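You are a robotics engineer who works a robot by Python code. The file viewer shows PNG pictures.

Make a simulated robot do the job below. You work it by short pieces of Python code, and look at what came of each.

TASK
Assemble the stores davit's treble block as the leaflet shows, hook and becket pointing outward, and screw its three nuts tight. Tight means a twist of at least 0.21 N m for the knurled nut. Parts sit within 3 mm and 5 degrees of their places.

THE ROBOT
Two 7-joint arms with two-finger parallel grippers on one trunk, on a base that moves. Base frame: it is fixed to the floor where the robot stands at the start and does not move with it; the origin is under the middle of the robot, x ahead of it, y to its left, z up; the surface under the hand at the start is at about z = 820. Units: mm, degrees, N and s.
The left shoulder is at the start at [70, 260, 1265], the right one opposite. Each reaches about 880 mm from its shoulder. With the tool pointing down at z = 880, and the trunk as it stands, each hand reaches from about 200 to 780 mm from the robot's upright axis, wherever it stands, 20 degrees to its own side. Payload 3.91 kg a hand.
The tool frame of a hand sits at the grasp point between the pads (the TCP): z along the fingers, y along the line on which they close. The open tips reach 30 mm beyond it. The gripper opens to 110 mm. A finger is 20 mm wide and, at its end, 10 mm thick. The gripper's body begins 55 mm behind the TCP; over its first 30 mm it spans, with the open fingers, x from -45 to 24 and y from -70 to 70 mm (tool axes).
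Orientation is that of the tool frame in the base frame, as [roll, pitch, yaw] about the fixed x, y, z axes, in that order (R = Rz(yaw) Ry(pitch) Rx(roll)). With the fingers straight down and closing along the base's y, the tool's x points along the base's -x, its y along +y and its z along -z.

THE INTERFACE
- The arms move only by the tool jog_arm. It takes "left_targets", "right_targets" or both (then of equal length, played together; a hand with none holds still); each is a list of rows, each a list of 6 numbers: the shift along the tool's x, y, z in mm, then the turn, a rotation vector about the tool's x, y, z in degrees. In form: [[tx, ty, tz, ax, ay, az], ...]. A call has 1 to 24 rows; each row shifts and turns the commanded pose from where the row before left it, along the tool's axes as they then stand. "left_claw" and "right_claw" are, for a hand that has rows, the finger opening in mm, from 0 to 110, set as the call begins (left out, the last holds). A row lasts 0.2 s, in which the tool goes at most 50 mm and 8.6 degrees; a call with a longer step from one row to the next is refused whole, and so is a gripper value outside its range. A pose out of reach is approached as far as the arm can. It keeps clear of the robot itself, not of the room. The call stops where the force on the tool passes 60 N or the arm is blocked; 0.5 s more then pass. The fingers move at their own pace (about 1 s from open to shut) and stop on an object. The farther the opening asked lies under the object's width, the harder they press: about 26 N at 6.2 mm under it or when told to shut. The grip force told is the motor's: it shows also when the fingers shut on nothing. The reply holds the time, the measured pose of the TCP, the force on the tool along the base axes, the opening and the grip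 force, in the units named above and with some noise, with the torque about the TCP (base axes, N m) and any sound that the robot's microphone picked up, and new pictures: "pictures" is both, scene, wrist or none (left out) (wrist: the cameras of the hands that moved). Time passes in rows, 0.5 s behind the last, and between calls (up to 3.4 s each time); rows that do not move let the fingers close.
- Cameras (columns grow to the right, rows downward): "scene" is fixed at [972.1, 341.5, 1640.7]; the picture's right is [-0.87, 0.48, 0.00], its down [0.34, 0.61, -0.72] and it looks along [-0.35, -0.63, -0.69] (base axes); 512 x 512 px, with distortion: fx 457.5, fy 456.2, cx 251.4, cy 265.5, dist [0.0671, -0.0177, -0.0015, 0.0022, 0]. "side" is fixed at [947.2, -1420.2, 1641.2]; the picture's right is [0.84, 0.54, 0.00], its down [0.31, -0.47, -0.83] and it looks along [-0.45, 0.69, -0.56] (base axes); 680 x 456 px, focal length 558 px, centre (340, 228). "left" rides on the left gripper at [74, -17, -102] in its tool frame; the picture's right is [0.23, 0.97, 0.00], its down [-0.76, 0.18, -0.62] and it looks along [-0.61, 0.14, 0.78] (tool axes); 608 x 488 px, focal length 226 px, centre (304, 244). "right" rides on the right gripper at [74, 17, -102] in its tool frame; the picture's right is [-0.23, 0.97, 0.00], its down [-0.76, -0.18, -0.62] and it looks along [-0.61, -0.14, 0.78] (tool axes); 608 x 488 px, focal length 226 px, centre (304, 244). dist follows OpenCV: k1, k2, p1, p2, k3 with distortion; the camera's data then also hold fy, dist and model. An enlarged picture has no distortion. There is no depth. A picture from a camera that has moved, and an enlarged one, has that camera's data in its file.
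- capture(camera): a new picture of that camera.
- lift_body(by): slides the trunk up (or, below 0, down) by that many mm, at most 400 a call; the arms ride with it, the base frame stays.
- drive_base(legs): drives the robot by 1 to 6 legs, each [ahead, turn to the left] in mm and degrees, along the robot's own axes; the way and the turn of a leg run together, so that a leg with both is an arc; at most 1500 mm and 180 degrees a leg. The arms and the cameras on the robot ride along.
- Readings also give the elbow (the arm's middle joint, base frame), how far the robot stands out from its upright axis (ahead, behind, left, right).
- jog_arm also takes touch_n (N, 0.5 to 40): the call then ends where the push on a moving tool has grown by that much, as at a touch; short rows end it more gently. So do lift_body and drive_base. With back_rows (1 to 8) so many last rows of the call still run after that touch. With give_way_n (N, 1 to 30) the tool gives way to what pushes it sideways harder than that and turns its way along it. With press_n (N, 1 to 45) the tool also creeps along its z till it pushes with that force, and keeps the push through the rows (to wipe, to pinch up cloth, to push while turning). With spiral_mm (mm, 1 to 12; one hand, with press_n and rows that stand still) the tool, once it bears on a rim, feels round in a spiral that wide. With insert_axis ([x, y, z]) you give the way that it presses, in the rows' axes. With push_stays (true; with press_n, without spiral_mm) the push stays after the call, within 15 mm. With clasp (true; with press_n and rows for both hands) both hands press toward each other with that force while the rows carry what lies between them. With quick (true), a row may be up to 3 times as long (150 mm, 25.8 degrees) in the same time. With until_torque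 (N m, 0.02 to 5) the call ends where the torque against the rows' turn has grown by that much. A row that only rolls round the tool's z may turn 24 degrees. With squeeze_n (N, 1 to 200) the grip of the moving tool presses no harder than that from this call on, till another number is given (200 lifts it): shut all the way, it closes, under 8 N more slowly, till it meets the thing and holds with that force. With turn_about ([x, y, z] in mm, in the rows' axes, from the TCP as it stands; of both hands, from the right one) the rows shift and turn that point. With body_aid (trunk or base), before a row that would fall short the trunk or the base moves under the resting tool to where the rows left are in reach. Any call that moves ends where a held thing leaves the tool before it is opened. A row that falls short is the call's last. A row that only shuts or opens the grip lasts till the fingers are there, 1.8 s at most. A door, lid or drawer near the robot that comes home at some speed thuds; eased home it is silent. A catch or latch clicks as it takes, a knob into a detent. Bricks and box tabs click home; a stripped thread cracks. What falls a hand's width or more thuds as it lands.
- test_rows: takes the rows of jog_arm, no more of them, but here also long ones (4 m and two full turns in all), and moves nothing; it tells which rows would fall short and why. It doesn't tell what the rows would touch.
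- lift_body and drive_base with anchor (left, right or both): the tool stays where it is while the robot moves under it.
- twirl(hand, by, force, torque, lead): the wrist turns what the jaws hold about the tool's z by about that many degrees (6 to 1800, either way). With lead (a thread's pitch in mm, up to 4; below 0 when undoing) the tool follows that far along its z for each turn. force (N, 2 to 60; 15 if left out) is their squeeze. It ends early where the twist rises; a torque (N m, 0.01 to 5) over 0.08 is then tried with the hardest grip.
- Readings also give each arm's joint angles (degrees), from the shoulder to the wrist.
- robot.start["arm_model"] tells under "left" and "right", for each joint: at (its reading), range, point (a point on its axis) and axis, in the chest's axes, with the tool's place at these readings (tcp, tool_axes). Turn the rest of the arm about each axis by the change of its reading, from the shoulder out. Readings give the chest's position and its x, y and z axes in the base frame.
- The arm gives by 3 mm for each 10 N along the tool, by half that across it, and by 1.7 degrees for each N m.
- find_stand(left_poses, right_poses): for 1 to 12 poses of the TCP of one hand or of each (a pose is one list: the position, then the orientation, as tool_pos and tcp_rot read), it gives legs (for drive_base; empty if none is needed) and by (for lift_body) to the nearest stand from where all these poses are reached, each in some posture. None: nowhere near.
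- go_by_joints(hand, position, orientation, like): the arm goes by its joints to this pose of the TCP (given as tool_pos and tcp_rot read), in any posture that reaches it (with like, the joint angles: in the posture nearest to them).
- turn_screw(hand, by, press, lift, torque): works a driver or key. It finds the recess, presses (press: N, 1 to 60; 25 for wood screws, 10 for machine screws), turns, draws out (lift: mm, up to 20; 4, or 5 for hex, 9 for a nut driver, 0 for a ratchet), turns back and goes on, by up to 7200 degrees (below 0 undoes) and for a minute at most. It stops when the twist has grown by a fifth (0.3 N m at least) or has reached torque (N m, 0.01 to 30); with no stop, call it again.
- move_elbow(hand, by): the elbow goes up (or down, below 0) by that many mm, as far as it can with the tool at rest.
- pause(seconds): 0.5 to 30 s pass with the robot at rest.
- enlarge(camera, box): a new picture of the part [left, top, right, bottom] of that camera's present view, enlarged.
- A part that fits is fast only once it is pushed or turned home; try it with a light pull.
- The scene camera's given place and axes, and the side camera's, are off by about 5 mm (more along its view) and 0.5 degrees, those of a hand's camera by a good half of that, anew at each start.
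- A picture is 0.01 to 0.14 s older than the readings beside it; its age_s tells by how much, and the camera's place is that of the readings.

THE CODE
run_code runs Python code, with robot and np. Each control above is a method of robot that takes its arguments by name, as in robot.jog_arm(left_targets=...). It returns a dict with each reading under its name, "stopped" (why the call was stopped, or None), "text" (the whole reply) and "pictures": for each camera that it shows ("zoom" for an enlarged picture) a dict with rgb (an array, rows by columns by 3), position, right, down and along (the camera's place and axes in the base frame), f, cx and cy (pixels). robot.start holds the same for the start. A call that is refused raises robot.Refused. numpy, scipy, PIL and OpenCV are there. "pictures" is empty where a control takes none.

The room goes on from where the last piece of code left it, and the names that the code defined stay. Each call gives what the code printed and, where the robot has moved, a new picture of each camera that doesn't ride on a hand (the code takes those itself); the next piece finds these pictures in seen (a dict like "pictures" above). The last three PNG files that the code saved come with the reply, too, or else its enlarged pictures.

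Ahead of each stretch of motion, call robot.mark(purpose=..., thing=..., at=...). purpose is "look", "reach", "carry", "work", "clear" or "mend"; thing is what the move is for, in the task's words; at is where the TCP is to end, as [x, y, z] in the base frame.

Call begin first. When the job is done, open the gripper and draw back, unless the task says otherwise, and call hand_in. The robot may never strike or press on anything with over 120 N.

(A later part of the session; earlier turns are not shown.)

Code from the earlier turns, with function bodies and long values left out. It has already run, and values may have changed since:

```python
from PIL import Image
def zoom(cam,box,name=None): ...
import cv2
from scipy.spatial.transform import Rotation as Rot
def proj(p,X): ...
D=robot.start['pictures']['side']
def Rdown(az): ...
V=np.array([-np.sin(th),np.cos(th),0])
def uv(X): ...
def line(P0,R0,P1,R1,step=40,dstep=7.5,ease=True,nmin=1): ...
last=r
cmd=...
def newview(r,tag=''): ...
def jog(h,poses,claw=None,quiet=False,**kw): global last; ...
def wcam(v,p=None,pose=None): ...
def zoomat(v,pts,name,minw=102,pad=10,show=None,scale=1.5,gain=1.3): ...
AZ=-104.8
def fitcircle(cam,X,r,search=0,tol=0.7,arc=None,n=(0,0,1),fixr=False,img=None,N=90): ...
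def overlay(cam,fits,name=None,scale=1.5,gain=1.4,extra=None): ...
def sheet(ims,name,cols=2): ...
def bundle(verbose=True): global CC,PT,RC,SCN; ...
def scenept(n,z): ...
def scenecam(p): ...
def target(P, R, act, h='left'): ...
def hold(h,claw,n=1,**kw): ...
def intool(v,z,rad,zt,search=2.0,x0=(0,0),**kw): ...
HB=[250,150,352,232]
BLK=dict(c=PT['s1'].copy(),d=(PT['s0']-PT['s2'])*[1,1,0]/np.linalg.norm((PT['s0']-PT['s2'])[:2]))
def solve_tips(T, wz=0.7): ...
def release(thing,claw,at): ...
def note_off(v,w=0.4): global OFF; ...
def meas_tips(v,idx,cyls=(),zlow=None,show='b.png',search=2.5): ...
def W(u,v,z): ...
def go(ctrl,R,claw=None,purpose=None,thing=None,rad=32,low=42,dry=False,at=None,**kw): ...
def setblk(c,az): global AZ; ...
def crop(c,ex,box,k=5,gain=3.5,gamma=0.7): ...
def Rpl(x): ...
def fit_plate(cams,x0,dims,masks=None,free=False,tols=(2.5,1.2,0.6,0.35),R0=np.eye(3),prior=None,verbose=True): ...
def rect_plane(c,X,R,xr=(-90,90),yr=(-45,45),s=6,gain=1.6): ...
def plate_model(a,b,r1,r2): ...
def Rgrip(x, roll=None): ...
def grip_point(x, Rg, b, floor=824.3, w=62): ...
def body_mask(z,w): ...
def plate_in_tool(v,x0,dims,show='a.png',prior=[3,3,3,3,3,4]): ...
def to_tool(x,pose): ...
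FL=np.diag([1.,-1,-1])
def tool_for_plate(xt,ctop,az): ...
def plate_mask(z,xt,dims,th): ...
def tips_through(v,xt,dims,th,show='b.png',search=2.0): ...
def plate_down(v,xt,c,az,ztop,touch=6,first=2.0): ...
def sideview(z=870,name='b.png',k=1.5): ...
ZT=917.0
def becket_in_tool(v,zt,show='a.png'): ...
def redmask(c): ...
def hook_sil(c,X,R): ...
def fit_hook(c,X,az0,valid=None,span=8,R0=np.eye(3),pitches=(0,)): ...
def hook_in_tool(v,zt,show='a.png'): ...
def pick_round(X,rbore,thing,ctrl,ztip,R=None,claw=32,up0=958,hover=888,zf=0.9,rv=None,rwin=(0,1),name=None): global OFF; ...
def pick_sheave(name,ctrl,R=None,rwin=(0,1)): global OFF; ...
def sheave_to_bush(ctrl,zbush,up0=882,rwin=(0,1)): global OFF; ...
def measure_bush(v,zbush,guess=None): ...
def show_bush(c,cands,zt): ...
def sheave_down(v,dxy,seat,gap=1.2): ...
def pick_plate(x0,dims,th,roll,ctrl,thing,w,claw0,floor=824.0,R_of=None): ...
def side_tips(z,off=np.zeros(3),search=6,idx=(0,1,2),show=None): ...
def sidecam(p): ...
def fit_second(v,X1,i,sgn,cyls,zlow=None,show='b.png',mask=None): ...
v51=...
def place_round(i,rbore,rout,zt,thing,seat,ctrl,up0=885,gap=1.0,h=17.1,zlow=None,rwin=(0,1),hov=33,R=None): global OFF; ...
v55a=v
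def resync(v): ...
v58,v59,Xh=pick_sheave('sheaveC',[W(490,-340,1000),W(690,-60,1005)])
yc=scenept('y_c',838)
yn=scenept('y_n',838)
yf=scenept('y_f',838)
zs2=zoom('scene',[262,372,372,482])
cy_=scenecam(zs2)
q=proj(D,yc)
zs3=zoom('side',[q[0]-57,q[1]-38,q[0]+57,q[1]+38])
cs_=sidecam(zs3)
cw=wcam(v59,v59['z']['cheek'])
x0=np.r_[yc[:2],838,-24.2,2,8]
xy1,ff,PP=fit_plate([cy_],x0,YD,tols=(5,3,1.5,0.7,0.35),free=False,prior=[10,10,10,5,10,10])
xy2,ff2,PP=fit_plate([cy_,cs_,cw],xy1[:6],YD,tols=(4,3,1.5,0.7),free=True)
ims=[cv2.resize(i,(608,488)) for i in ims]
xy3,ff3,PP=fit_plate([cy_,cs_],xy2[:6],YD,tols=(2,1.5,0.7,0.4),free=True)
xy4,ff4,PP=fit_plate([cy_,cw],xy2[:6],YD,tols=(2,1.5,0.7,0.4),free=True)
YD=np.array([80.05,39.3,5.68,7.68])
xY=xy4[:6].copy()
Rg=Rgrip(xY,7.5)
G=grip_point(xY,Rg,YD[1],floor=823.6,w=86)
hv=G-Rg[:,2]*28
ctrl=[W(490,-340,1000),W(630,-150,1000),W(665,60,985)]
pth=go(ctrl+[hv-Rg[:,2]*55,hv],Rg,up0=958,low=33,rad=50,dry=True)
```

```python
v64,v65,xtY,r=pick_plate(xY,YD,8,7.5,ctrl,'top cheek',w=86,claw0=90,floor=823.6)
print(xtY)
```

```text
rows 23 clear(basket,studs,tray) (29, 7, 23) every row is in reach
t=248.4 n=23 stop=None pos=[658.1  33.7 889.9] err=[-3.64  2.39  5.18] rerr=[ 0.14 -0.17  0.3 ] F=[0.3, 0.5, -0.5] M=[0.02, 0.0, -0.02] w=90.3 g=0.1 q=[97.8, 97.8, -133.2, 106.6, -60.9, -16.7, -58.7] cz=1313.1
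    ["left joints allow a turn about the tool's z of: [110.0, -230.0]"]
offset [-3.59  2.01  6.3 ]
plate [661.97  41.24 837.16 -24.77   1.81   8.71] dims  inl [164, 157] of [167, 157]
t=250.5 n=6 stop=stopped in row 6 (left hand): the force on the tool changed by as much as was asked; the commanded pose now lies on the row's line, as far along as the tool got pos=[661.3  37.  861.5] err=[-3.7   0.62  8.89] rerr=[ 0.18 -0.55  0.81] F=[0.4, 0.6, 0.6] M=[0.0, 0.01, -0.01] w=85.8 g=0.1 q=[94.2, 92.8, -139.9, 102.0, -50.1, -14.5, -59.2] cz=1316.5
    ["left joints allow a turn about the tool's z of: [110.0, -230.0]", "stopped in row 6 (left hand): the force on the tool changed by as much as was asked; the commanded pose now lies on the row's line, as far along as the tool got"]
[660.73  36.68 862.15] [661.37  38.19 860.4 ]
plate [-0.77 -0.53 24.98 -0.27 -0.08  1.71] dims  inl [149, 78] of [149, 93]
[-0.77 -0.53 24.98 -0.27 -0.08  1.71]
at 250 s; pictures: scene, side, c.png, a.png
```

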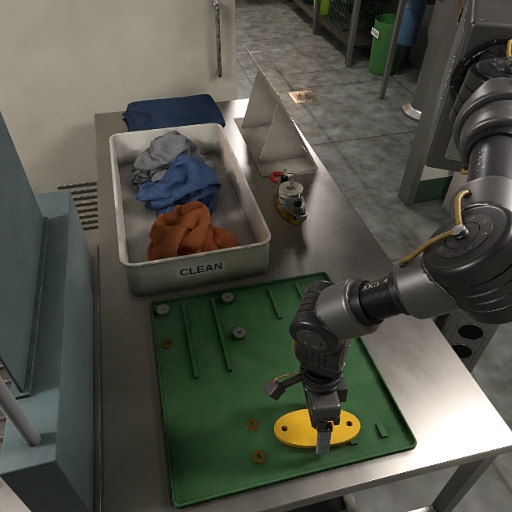

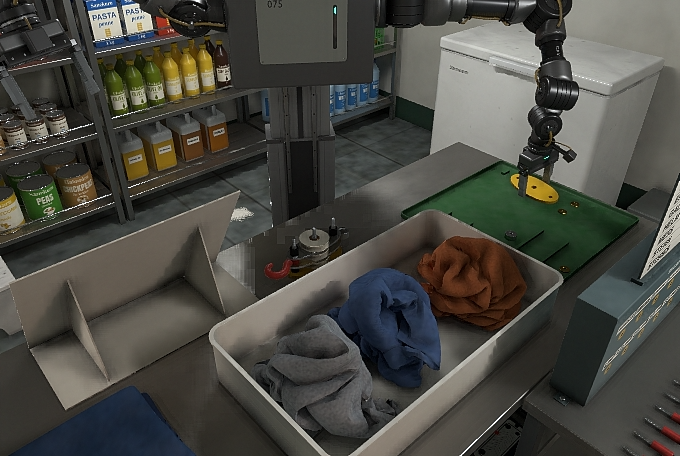

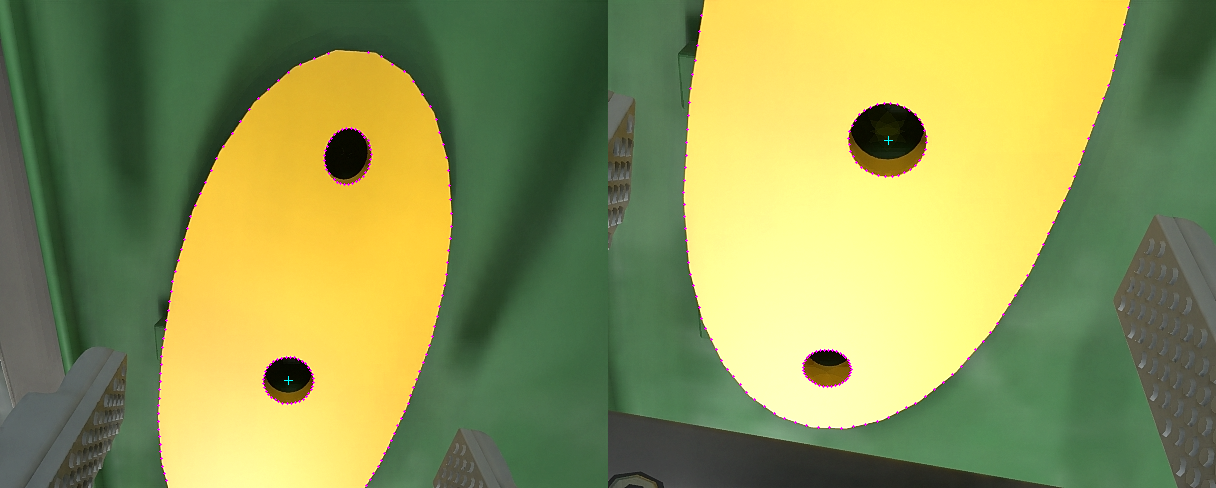

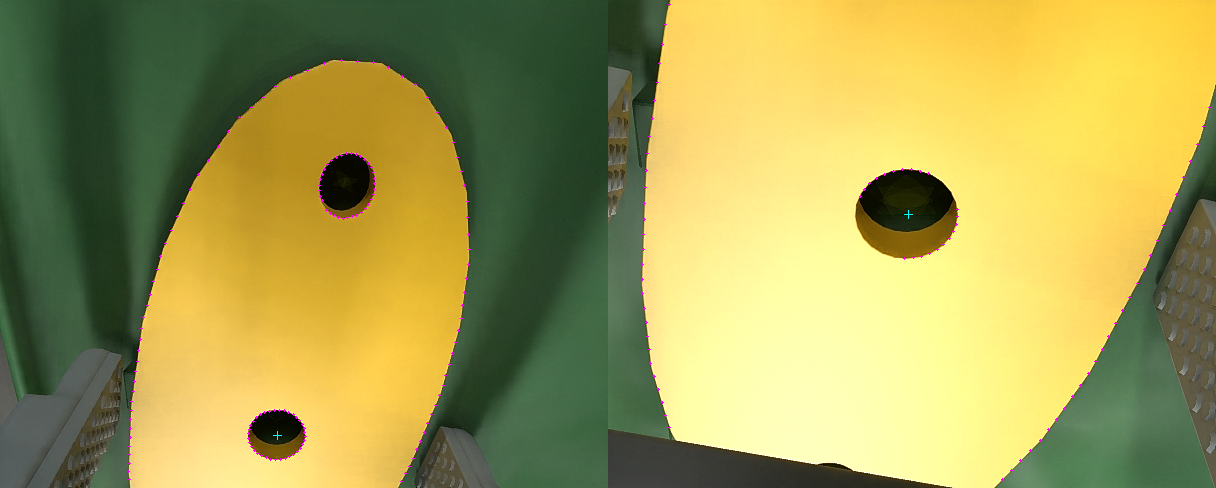

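```python
resync(v65); print(cmd['left'][0], v65['pose'][0]-cmd['left'][0])
r=hold('left',0); v66=newview(r,'grip cheek'); xtY=plate_in_tool(v66,xtY,YD)
print(BLK)
```

```text
[664.78  35.16 855.85] [-4.05  1.52  6.3 ]
t=251.5 n=1 stop=None pos=[661.9  36.2 861.1] err=[-2.88  1.04  5.25] rerr=[ 0.4  -0.32  0.6 ] F=[1.7, -0.9, 0.5] M=[-0.03, -0.06, 0.03] w=77.5 g=26.4 q=[94.0, 92.7, -139.8, 101.7, -50.3, -14.3, -59.2] cz=1316.5
    ["left joints allow a turn about the tool's z of: [110.0, -230.0]"]
plate [-1.03  0.21 24.76 -0.33 -0.44  1.28] dims  inl [131, 65] of [131, 73]
{'c': array([ 328.2, -572.4,  917. ]), 'd': array([0.23, 0.97, 0.  ])}
at 252 s; pictures: scene, side, a.png
```

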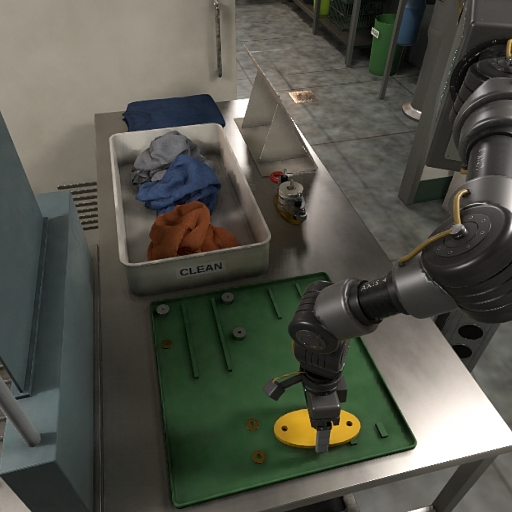

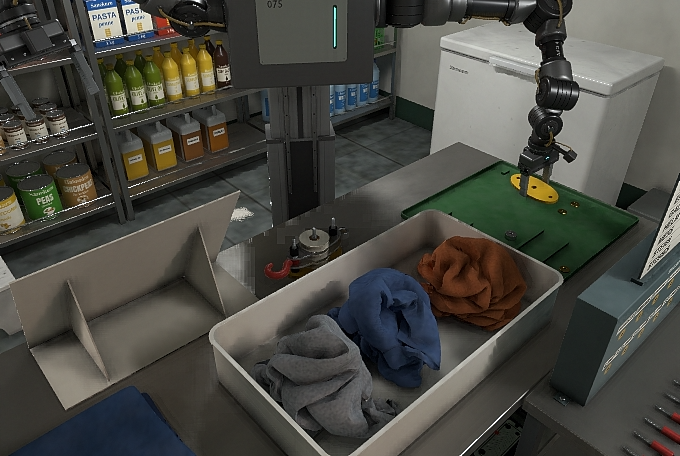

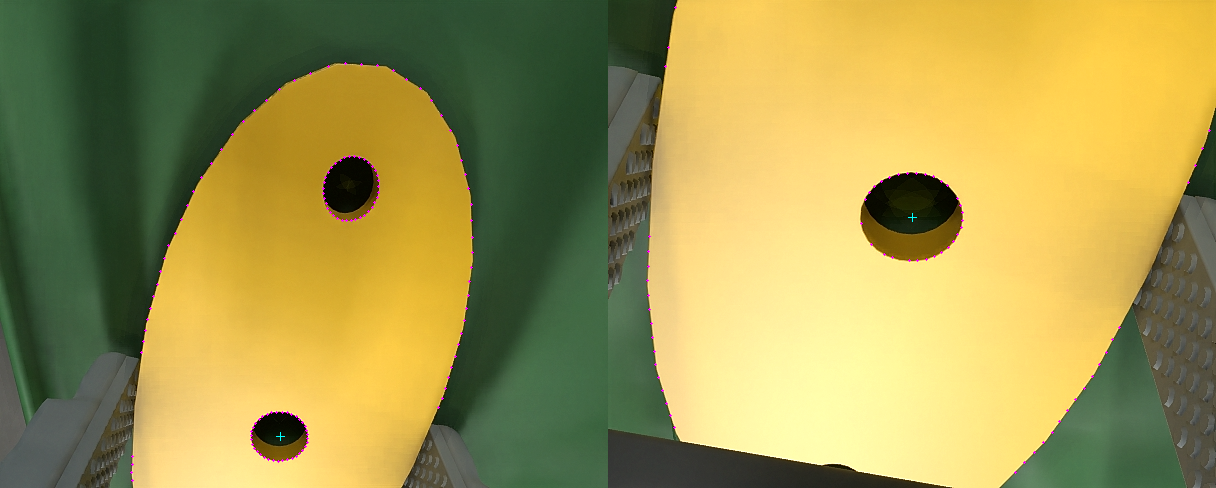

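```python
Ph,Rh=tool_for_plate(xtY,[*BLK['c'][:2],ZT+8+8],AZ+180); print(Ph)
robot.mark(purpose='carry',thing='top cheek',at=[328.2,-572.4,926.0])
P0,R0=cmd['left']; r=jog('left',[(P0,R0),(P0+[0,0,6],R0),(P0+[0,0,18],R0),(P0+[0,0,34],R0)])
v67=newview(r,'lift cheek'); xtY2=plate_in_tool(v67,xtY,YD)
```

```text
[ 327.74 -571.03  957.74]
t=252.6 n=3 stop=None pos=[661.   36.9 896.4] err=[-3.78  1.74  6.55] rerr=[ 0.44 -0.23  0.5 ] F=[0.6, -0.7, -6.0] M=[-0.03, 0.0, 0.02] w=77.5 g=25.8 q=[96.4, 98.1, -130.3, 105.7, -62.8, -15.3, -59.6] cz=1312.7
    ["left joints allow a turn about the tool's z of: [110.0, -230.0]"]
plate [-1.04  0.21 24.81 -0.3  -0.6   1.17] dims  inl [130, 65] of [131, 74]
at 253 s; pictures: scene, side, a.png
```

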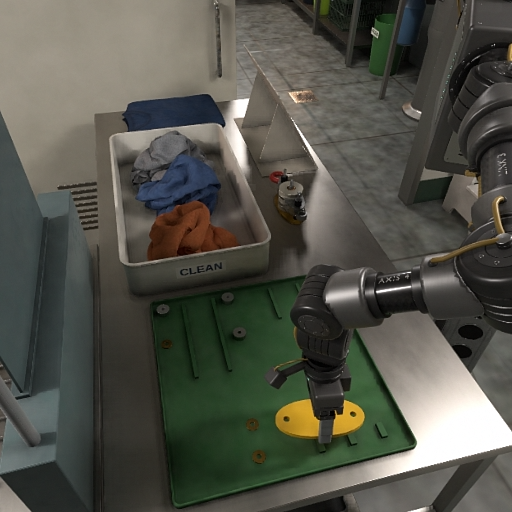

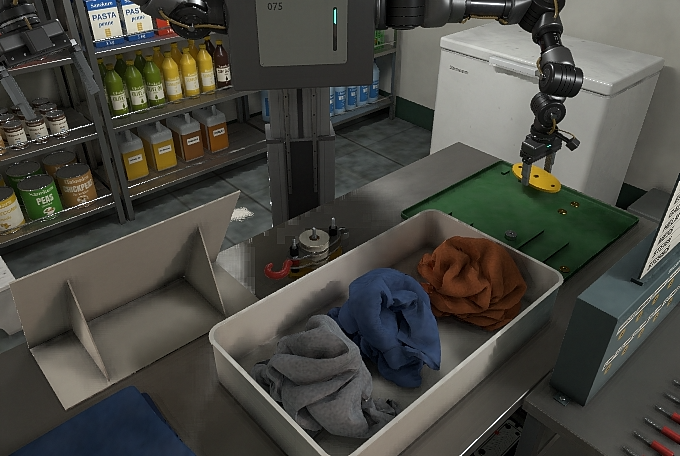

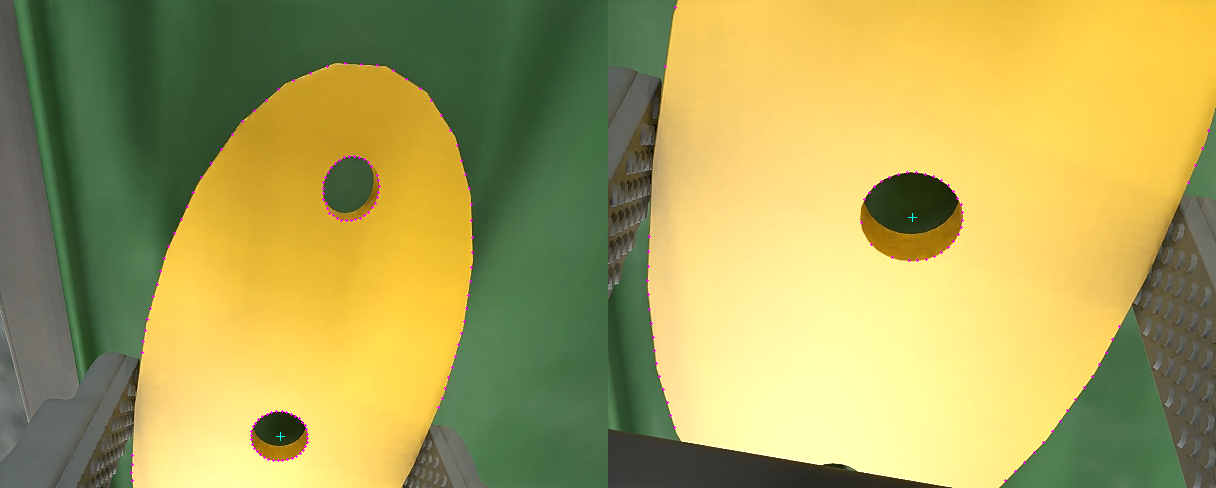

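```python
xtY=xtY2; Ph,Rh=tool_for_plate(xtY,[*BLK['c'][:2],ZT+8+8],AZ+180); OFF=np.array([0.5,-1.5,1.0])
ctrl=[W(665,90,975),W(640,-130,1005),W(500,-330,1005),Ph+V*20+[0,0,30],Ph]
r=go(ctrl,Rh,low=34,rad=82,purpose='carry',thing='top cheek',at=[328.2,-572.4,926.0],rwin=(0.05,0.9))
v68=newview(r,'hover stud cheek'); note_off(v68); print(v68['pose'][0]-cmd['left'][0])
xtY=plate_in_tool(v68,xtY,YD)
T=tips_through(v68,xtY,YD,8)
```

```text
rows 22 clear(basket,studs,tray) (28, 9, 16) every row is in reach
t=257.2 n=22 stop=None pos=[ 328.7 -570.4  959.4] err=[ 1.4  -0.93  2.62] rerr=[ 0.25 -0.3   0.46] F=[0.8, 0.1, -6.6] M=[-0.02, 0.02, 0.01] w=77.5 g=26.4 q=[93.9, -4.5, -112.7, 95.4, -67.4, 0.5, 135.3] cz=1304.7
    ["left joints allow a turn about the tool's z of: [320.0, -40.0]"]
[ 1.63 -2.06  3.05]
plate [-1.02  0.22 24.86 -0.35 -0.48  1.4 ] dims  inl [130, 71] of [132, 73]
tip 0 [ 341.6  -513.21  917.  ] score 8.45 seen 0.42 d [-0.66  0.86  0.  ]
tip 1 [ 326.1 -574.7  917. ] score 1.18 seen 0.21 d [-2.1 -2.3  0. ]
at 257 s; pictures: scene, side, a.png, b.png
```

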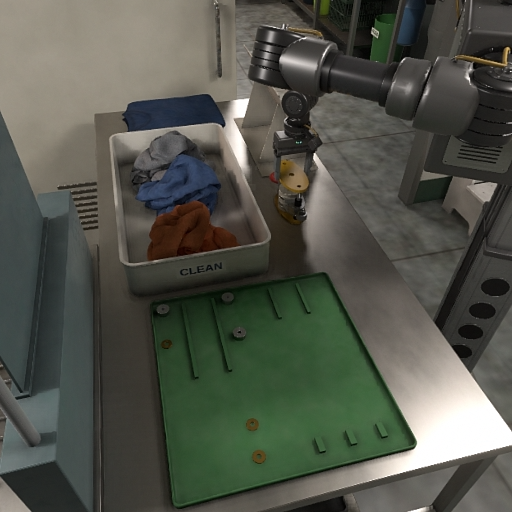

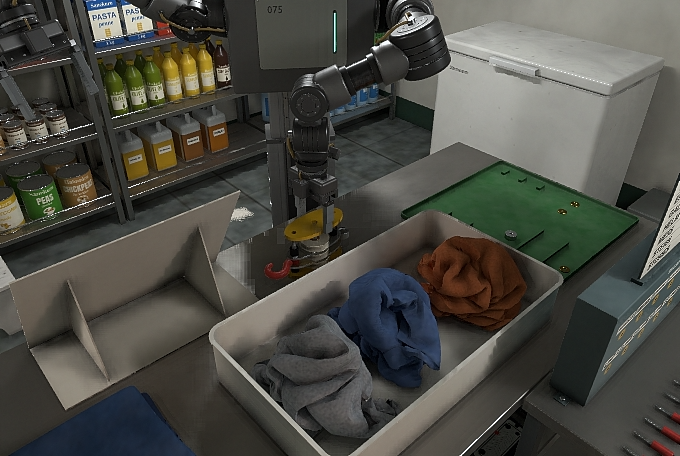

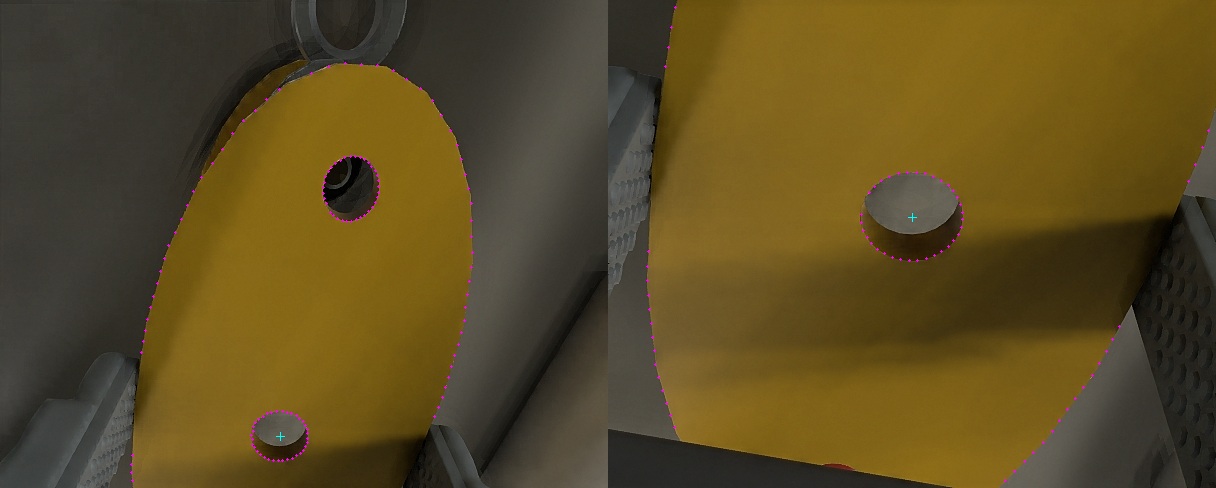

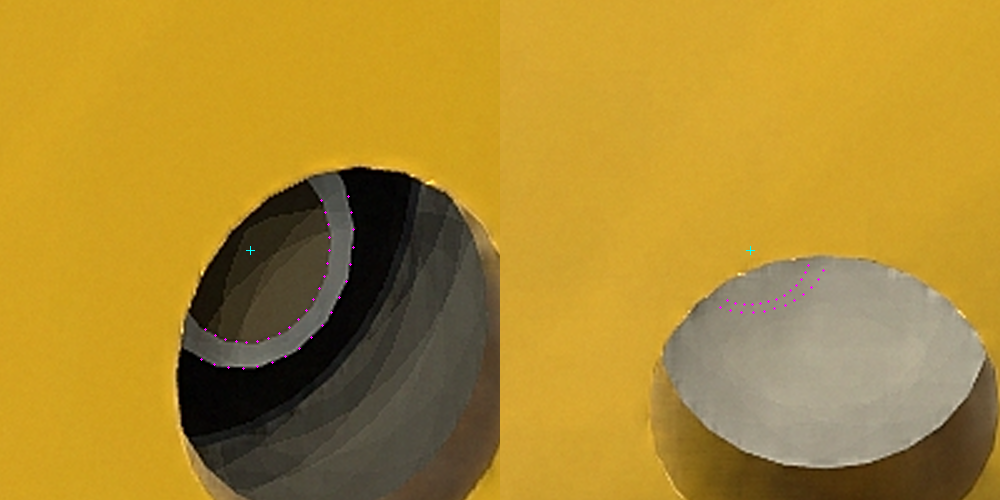

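```python
c,d=solve_tips({0:T[0]})
P,R=v68['pose']; print('plate now',P+R@xtY[:3], 'az',np.degrees(np.arctan2(*(R@FL@Rpl(xtY))[[1,0],0])))
r=plate_down(v68,xtY,c,AZ+180,899.8+0.3,touch=5,first=5.0)
v69=newview(r,'seat cheek'); xt_=plate_in_tool(v69,xtY,YD); P,R=v69['pose']; print('plate now',P+R@xt_[:3])
sideview(z=890)
```

```text
block here [ 327.54 -571.54  917.  ] az 76.45 k 1
plate now [ 329.46 -572.86  934.99] az 76.83877596881045
t=259.5 n=7 stop=None pos=[ 327.1 -568.4  924. ] err=[ 1.71 -0.31  2.11] rerr=[ 0.3  -0.17  0.55] F=[-0.4, -1.5, -2.4] M=[0.02, 0.04, 0.06] w=77.5 g=25.9 q=[89.8, -5.3, -115.0, 92.5, -65.7, -2.5, 133.1] cz=1304.7
    ["left joints allow a turn about the tool's z of: [320.0, -40.0]"]
plate [-1.04  0.18 24.96 -0.35 -0.08  1.13] dims  inl [121, 66] of [124, 70]
plate now [ 327.65 -570.57  899.77]
at 260 s; pictures: scene, side, a.png, b.png
```

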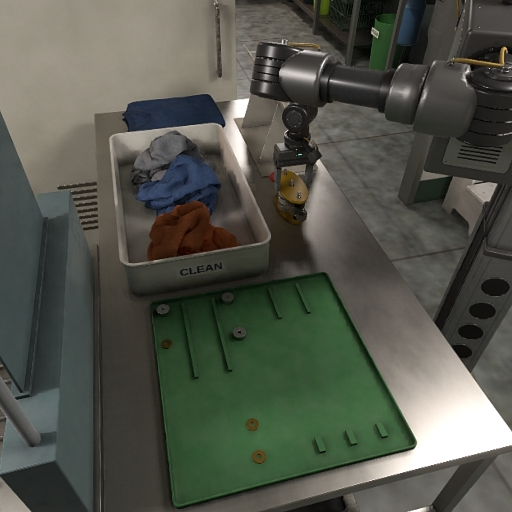

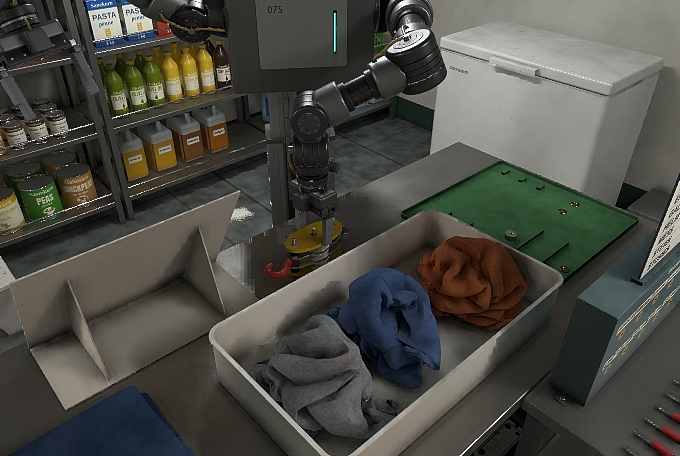

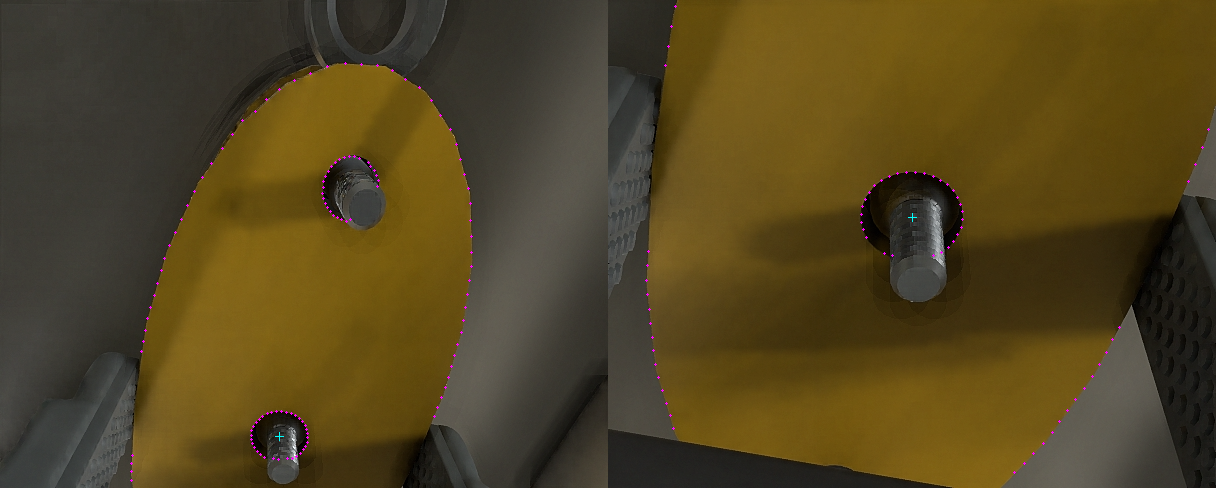

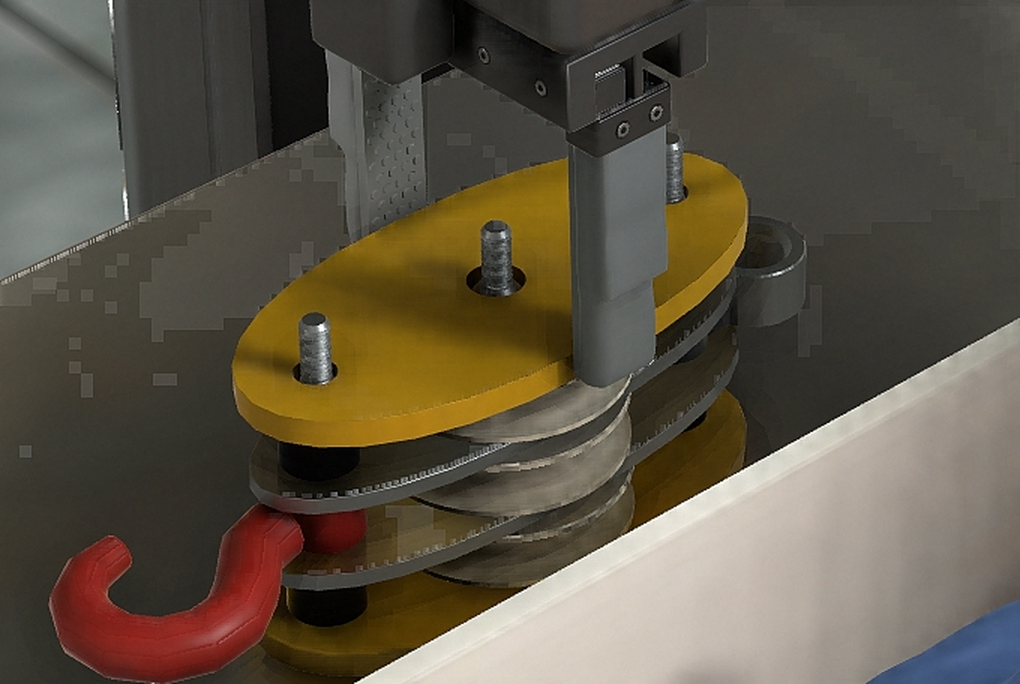

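```python
r=release('top cheek',87,[328,-571,960]); v70=newview(r,'released cheek'); print(v70['pose'][0],v70['w'],r['left_wrist_force'], v70['pose'][0]-cmd['left'][0])
xt_=plate_in_tool(v70,xt_,YD); P,R=v70['pose']; Rw=R@FL@Rpl(xt_); print('plate now',P+R@xt_[:3],'ypr',Rot.from_matrix(Rw).as_euler('ZYX',degrees=True))
T=meas_tips(v70,[0,1],zlow=903); c,d=solve_tips(T)
zs4=zoom('scene',[135,280,255,400]); Image.fromarray(np.clip(zs4['rgb']*1.3,0,255).astype(np.uint8)).resize((900,900),Image.LANCZOS).save('c.png')
print(HB)
```

```text
[ 327.49 -568.75  924.2 ] 86.8 [-0.7, -1.1, 0.0] [ 2.1  -0.66  2.31]
plate [-1.36  0.24 24.84 -0.36  0.    2.06] dims  inl [132, 75] of [141, 90]
plate now [ 327.9  -570.43  899.38] ypr [76.44  0.4   0.82]
tip 0 [ 342.18 -512.39  917.  ] score 5.24 seen 1.0 d [-0.08  1.68  0.  ]
tip 1 [ 328.12 -570.84  917.  ] score 5.51 seen 1.0 d [-0.08  1.56  0.  ]
block here [ 328.12 -570.72  917.15] az 76.48 k 0.9986
[250, 150, 352, 232]
at 261 s; pictures: scene, side, a.png, b.png, c.png
```

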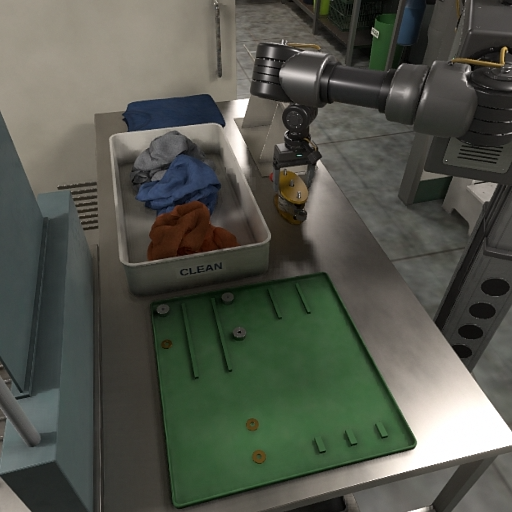

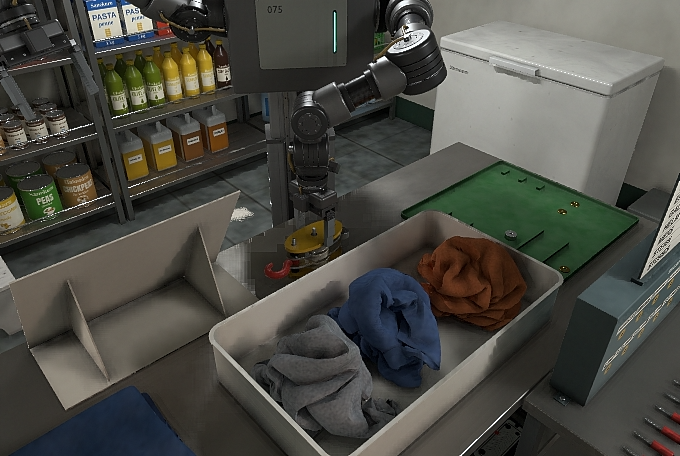

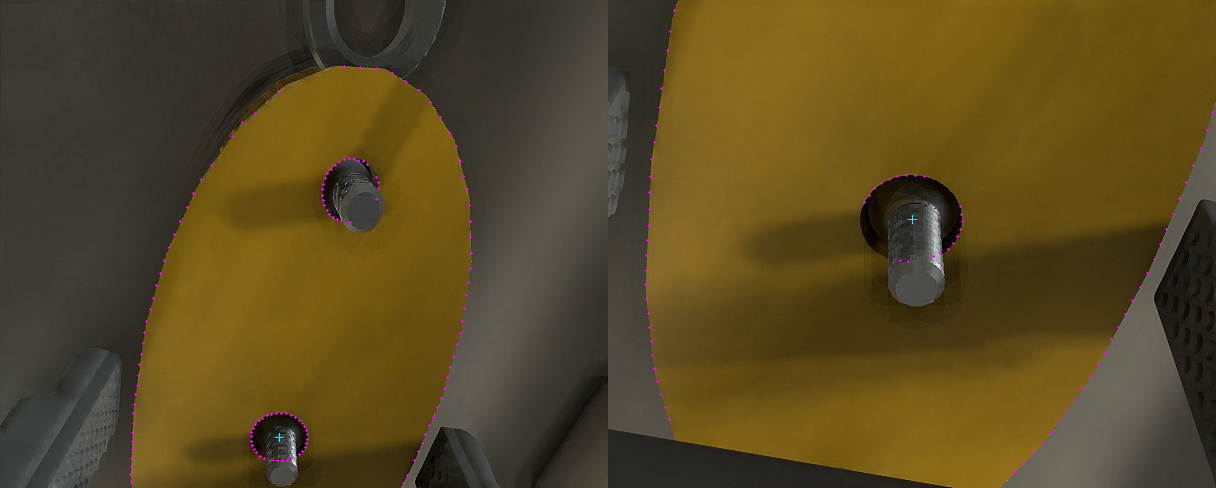

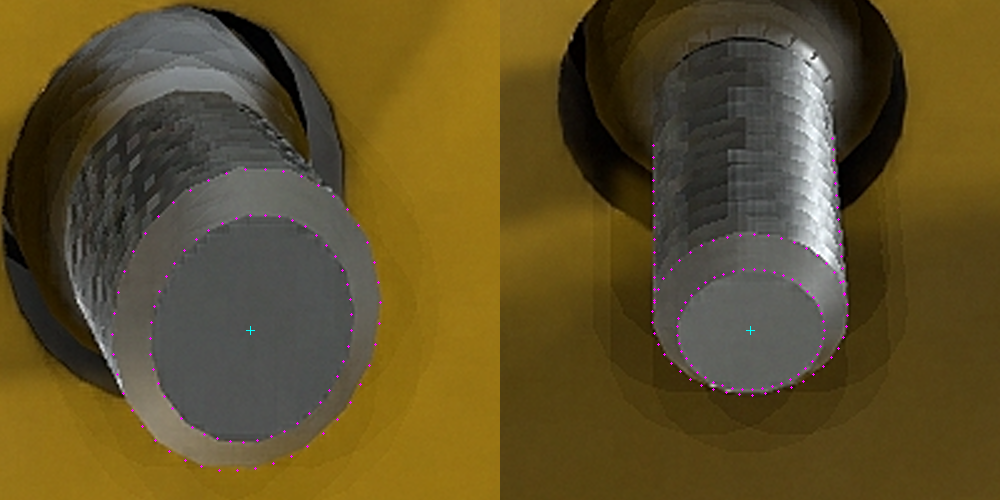

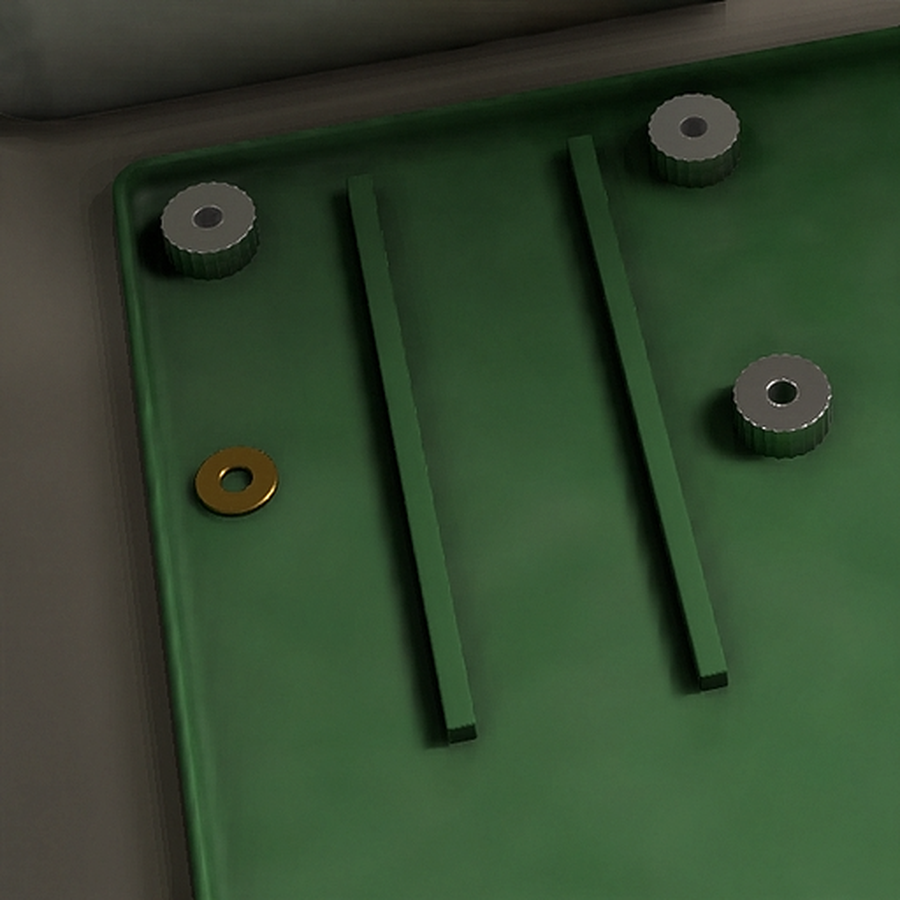

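```python
setblk([328.0,-571.3],76.47)
wA=scenept('washA',826); wB=scenept('washB',826); print(uv(wA),uv(wB))
OFF=np.array([-2.5,2.0,5.0])
for X in (wA,wB):
    pth=go([W(490,-340,1000),W(640,-150,1000),W(735,60,960),[*X[:2],884]],Rdown(AZ),up0=958,low=31,rad=55,dry=True)
wC=np.r_[PT['washC'][:2],826]
for a in (-90,90,-70):
    pth=go([W(490,-340,1000),W(640,-150,1000),W(830,-80,960),[*wC[:2],884]],Rdown(AZ+a),up0=958,low=31,rad=55,dry=True)
ims=[]
for n in ('nutA','nutB','nutC'):
    q=proj(scenecam(robot.start['pictures']['scene']) if False else scenecam(zs4),np.r_[PT[n][:2],836.7]); print(n,q)
    im=zs4['rgb'][max(0,int(q[1])-40):int(q[1])+50,max(0,int(q[0])-45):int(q[0])+45]; ims.append(cv2.resize(np.clip(im*1.6,0,255).astype(np.uint8),(450,450),interpolation=cv2.INTER_CUBIC))
sheet(ims,'a.png',cols=3)
```

```text
[745.99 157.42 826.  ] [750.77 218.55 826.  ]
rows 22 clear(basket,studs,tray) (27, 24, 12) every row is in reach
rows 24 clear(basket,studs,tray) (27, 23, 12) every row is in reach
rows 21 clear(basket,studs,tray) (22, 22, 14) every row is in reach
rows 21 clear(basket,studs,tray) (22, 22, 14) every row is in reach
rows 21 clear(basket,studs,tray) (22, 22, 14) every row is in reach
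nutA [394.88  72.24]
nutB [445.27 222.93]
nutC [117.77 123.4 ]
at 261 s; pictures: scene, side, a.png
```

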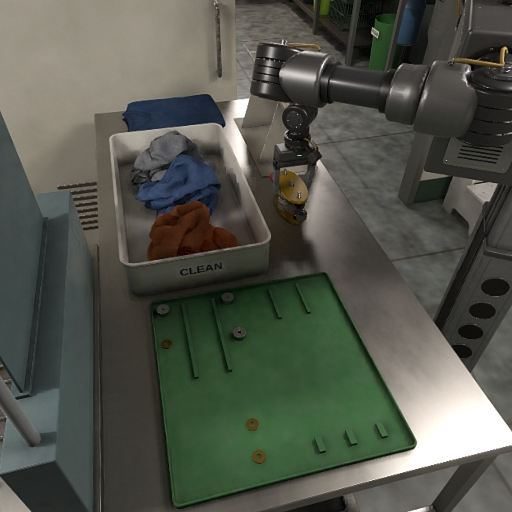

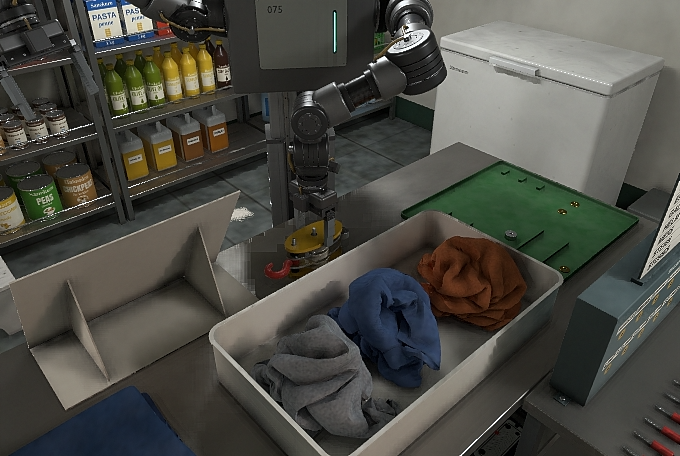

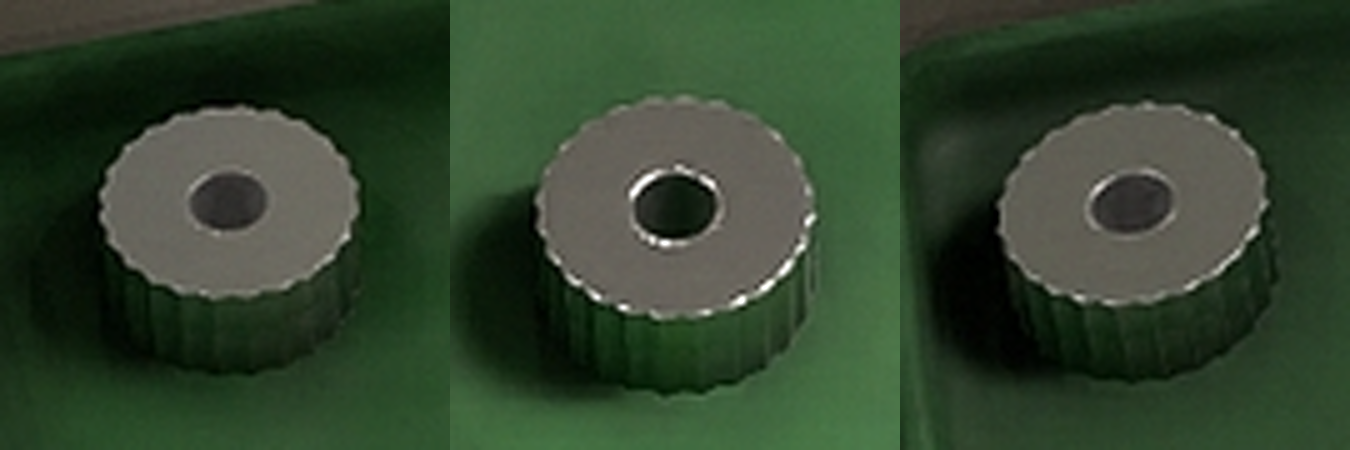

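```python
def hover_flat(X,R,ctrl,thing,rin,rout,up0=958,hz=884,claw=None,rad=55,ztip=824,**kw):
    r=go(ctrl+[[*X[:2],hz]],R,up0=up0,low=31,rad=rad,claw=claw,purpose='reach',thing=thing,at=[*X[:2],ztip+30],**kw)
    v=newview(r,'hover '+thing); print('offset',v['pose'][0]-cmd['left'][0],'tilt',np.degrees(Rot.from_matrix(v['pose'][1]@R.T).as_rotvec()))
    z=zoomat(v,[X],'p'); c=wcam(v,z); f2=fitcircle(c,X,rout,search=5,tol=0.6); f=fitcircle(c,f2['X'],rin,search=0.75,tol=0.5)
    for g in (f,f2): print(g['X'],round(g['r'],3),round(g['frac'],2))
    overlay(c,[f,f2],'c.png',1.5); return v,f,f2
v71,f,f2=hover_flat(wA,Rdown(AZ),[W(490,-340,1000),W(640,-150,1000),W(735,60,960)],'washer',4.55,11.8)
```

```text
rows 22 clear(basket,studs,tray) (27, 24, 12) every row is in reach
t=265.1 n=22 stop=None pos=[761.7 -24.6 883.4] err=[-2.8   2.47  4.4 ] rerr=[ 0.03 -0.31  0.43] F=[0.3, -0.6, 0.2] M=[-0.01, 0.01, -0.04] w=86.8 g=0.0 q=[93.2, 83.7, -129.6, 84.3, -53.5, 3.5, 37.4] cz=1301.0
    ["left joints allow a turn about the tool's z of: [210.0, -130.0]"]
offset [-2.14  1.87  4.74] tilt [ 0.02 -0.24  0.52]
[762.39 -26.27 826.  ] 4.472 1.0
[762.4  -26.27 826.  ] 12.015 0.88
at 265 s; pictures: scene, side, c.png
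```

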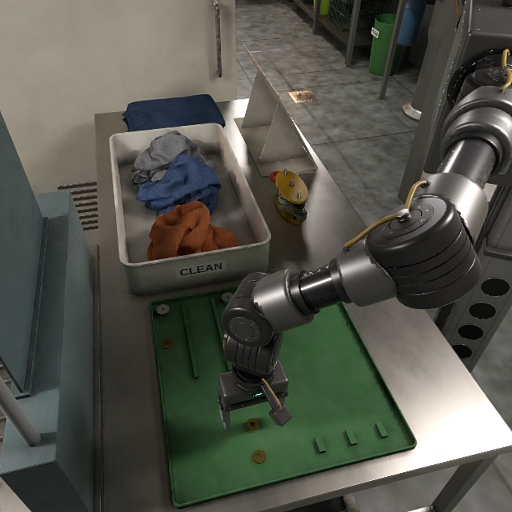

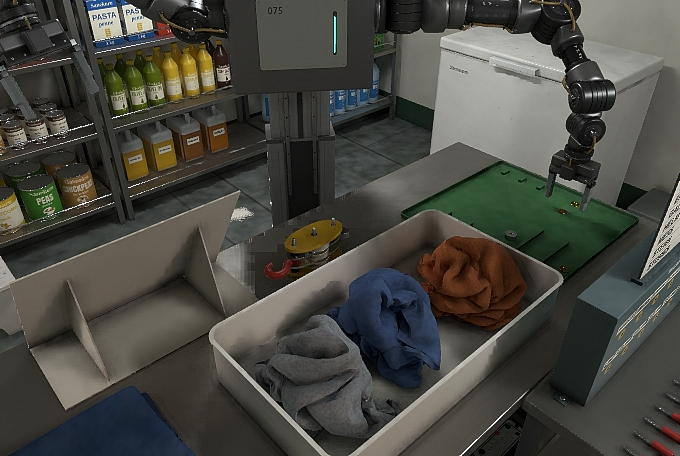

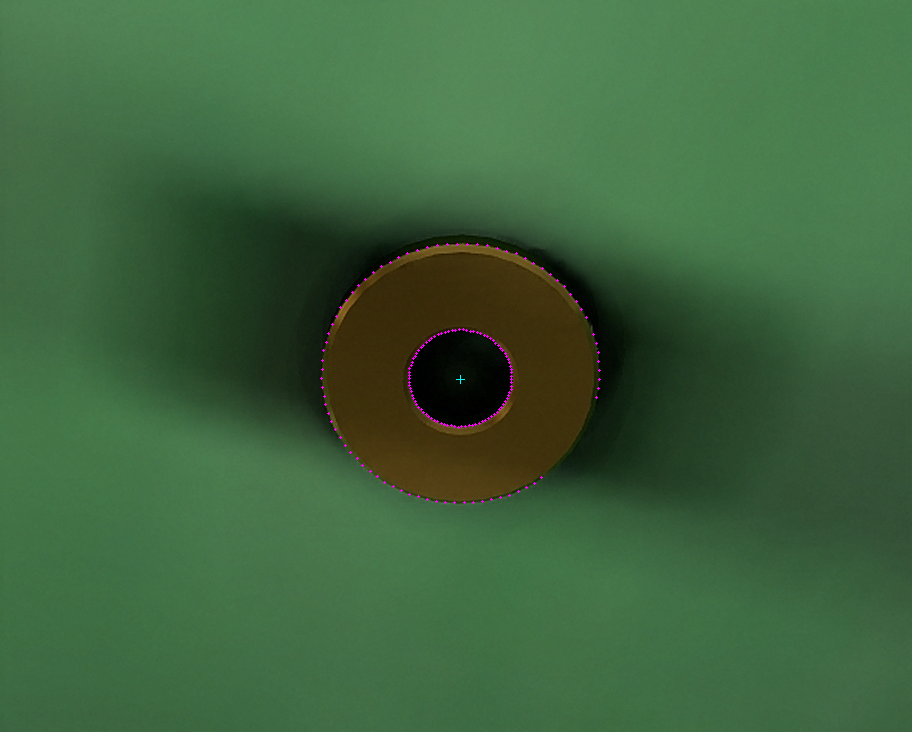

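```python
def pinch_flat(v,X,R,thing,claw=31,zmin=851.5,rin=4.5,rout=12.0):
    Pe,Re=target([*X[:2],zmin],R,v['pose']); P0,R0=cmd['left']; Pm_=Pe+[0,0,10]
    pth=line(P0,R0,Pm_,Re,step=10,ease=False)+line(Pm_,Re,Pe,Re,step=2.6,ease=False)[1:]
    pth=pth+[(Pe-[0,0,0.5],Re)]
    r=jog('left',pth,claw=claw,touch_n=3,back_rows=1)
    v2_=newview(r,'touch'); print('at',v2_['pose'][0])
    if r['stopped']: resync(v2_)
    z=zoom('left',HB); f,c=intool(v2_,z,rin,28.5); print('in tool',f['X'],round(f['r'],3),round(f['frac'],2)); im=overlay(c,[f],None,1)
    assert r['stopped'] and np.abs(f['X'][:2]).max()<2.5 and v2_['pose'][0][2]<856.5
    r=hold('left',0); vg=newview(r,'grip '+thing)
    z=zoom('left',HB); vg['z']['held']=z; f,c=intool(vg,z,rin,28.5); f2,c=intool(vg,z,rout,28.5)
    for g in (f,f2): print('in tool',g['X'],round(g['r'],3),round(g['frac'],2))
    sheet([im,overlay(c,[f,f2],None,1)],'a.png'); return vg,f
v72,fw=pinch_flat(v71,f['X'],Rdown(AZ),'washer')
```

```text
t=267.6 n=8 stop=stopped in row 8 (left hand): the force on the tool changed by as much as was asked; the commanded pose now lies on the row's line, as far along as the tool got pos=[762.  -25.4 854.5] err=[-2.53  2.74  8.24] rerr=[ 0.19 -0.39  0.45] F=[-0.2, 0.4, 0.2] M=[-0.02, -0.01, 0.0] w=30.6 g=0.0 q=[86.1, 80.9, -128.8, 81.9, -47.5, 4.7, 38.3] cz=1299.4
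    ["left joints allow a turn about the tool's z of: [210.0, -130.0]", "stopped in row 8 (left hand): the force on the tool changed by as much as was asked; the commanded pose now lies on the row's line, as far along as the tool got"]
at [761.81 -25.76 855.1 ]
in tool [ 1.06  0.23 28.5 ] 4.467 0.98
t=268.1 n=1 stop=None pos=[762.  -25.5 854.5] err=[-2.53  2.64  4.14] rerr=[ 0.19 -0.39  0.45] F=[-0.5, -0.2, -0.1] M=[-0.03, 0.02, -0.03] w=21.4 g=25.7 q=[86.1, 80.9, -128.8, 81.8, -47.5, 4.7, 38.3] cz=1299.4
    ["left joints allow a turn about the tool's z of: [210.0, -130.0]"]
in tool [ 0.98  0.01 28.5 ] 4.468 0.99
in tool [ 0.99  0.04 28.5 ] 11.984 0.7
at 268 s; pictures: scene, side, a.png
```

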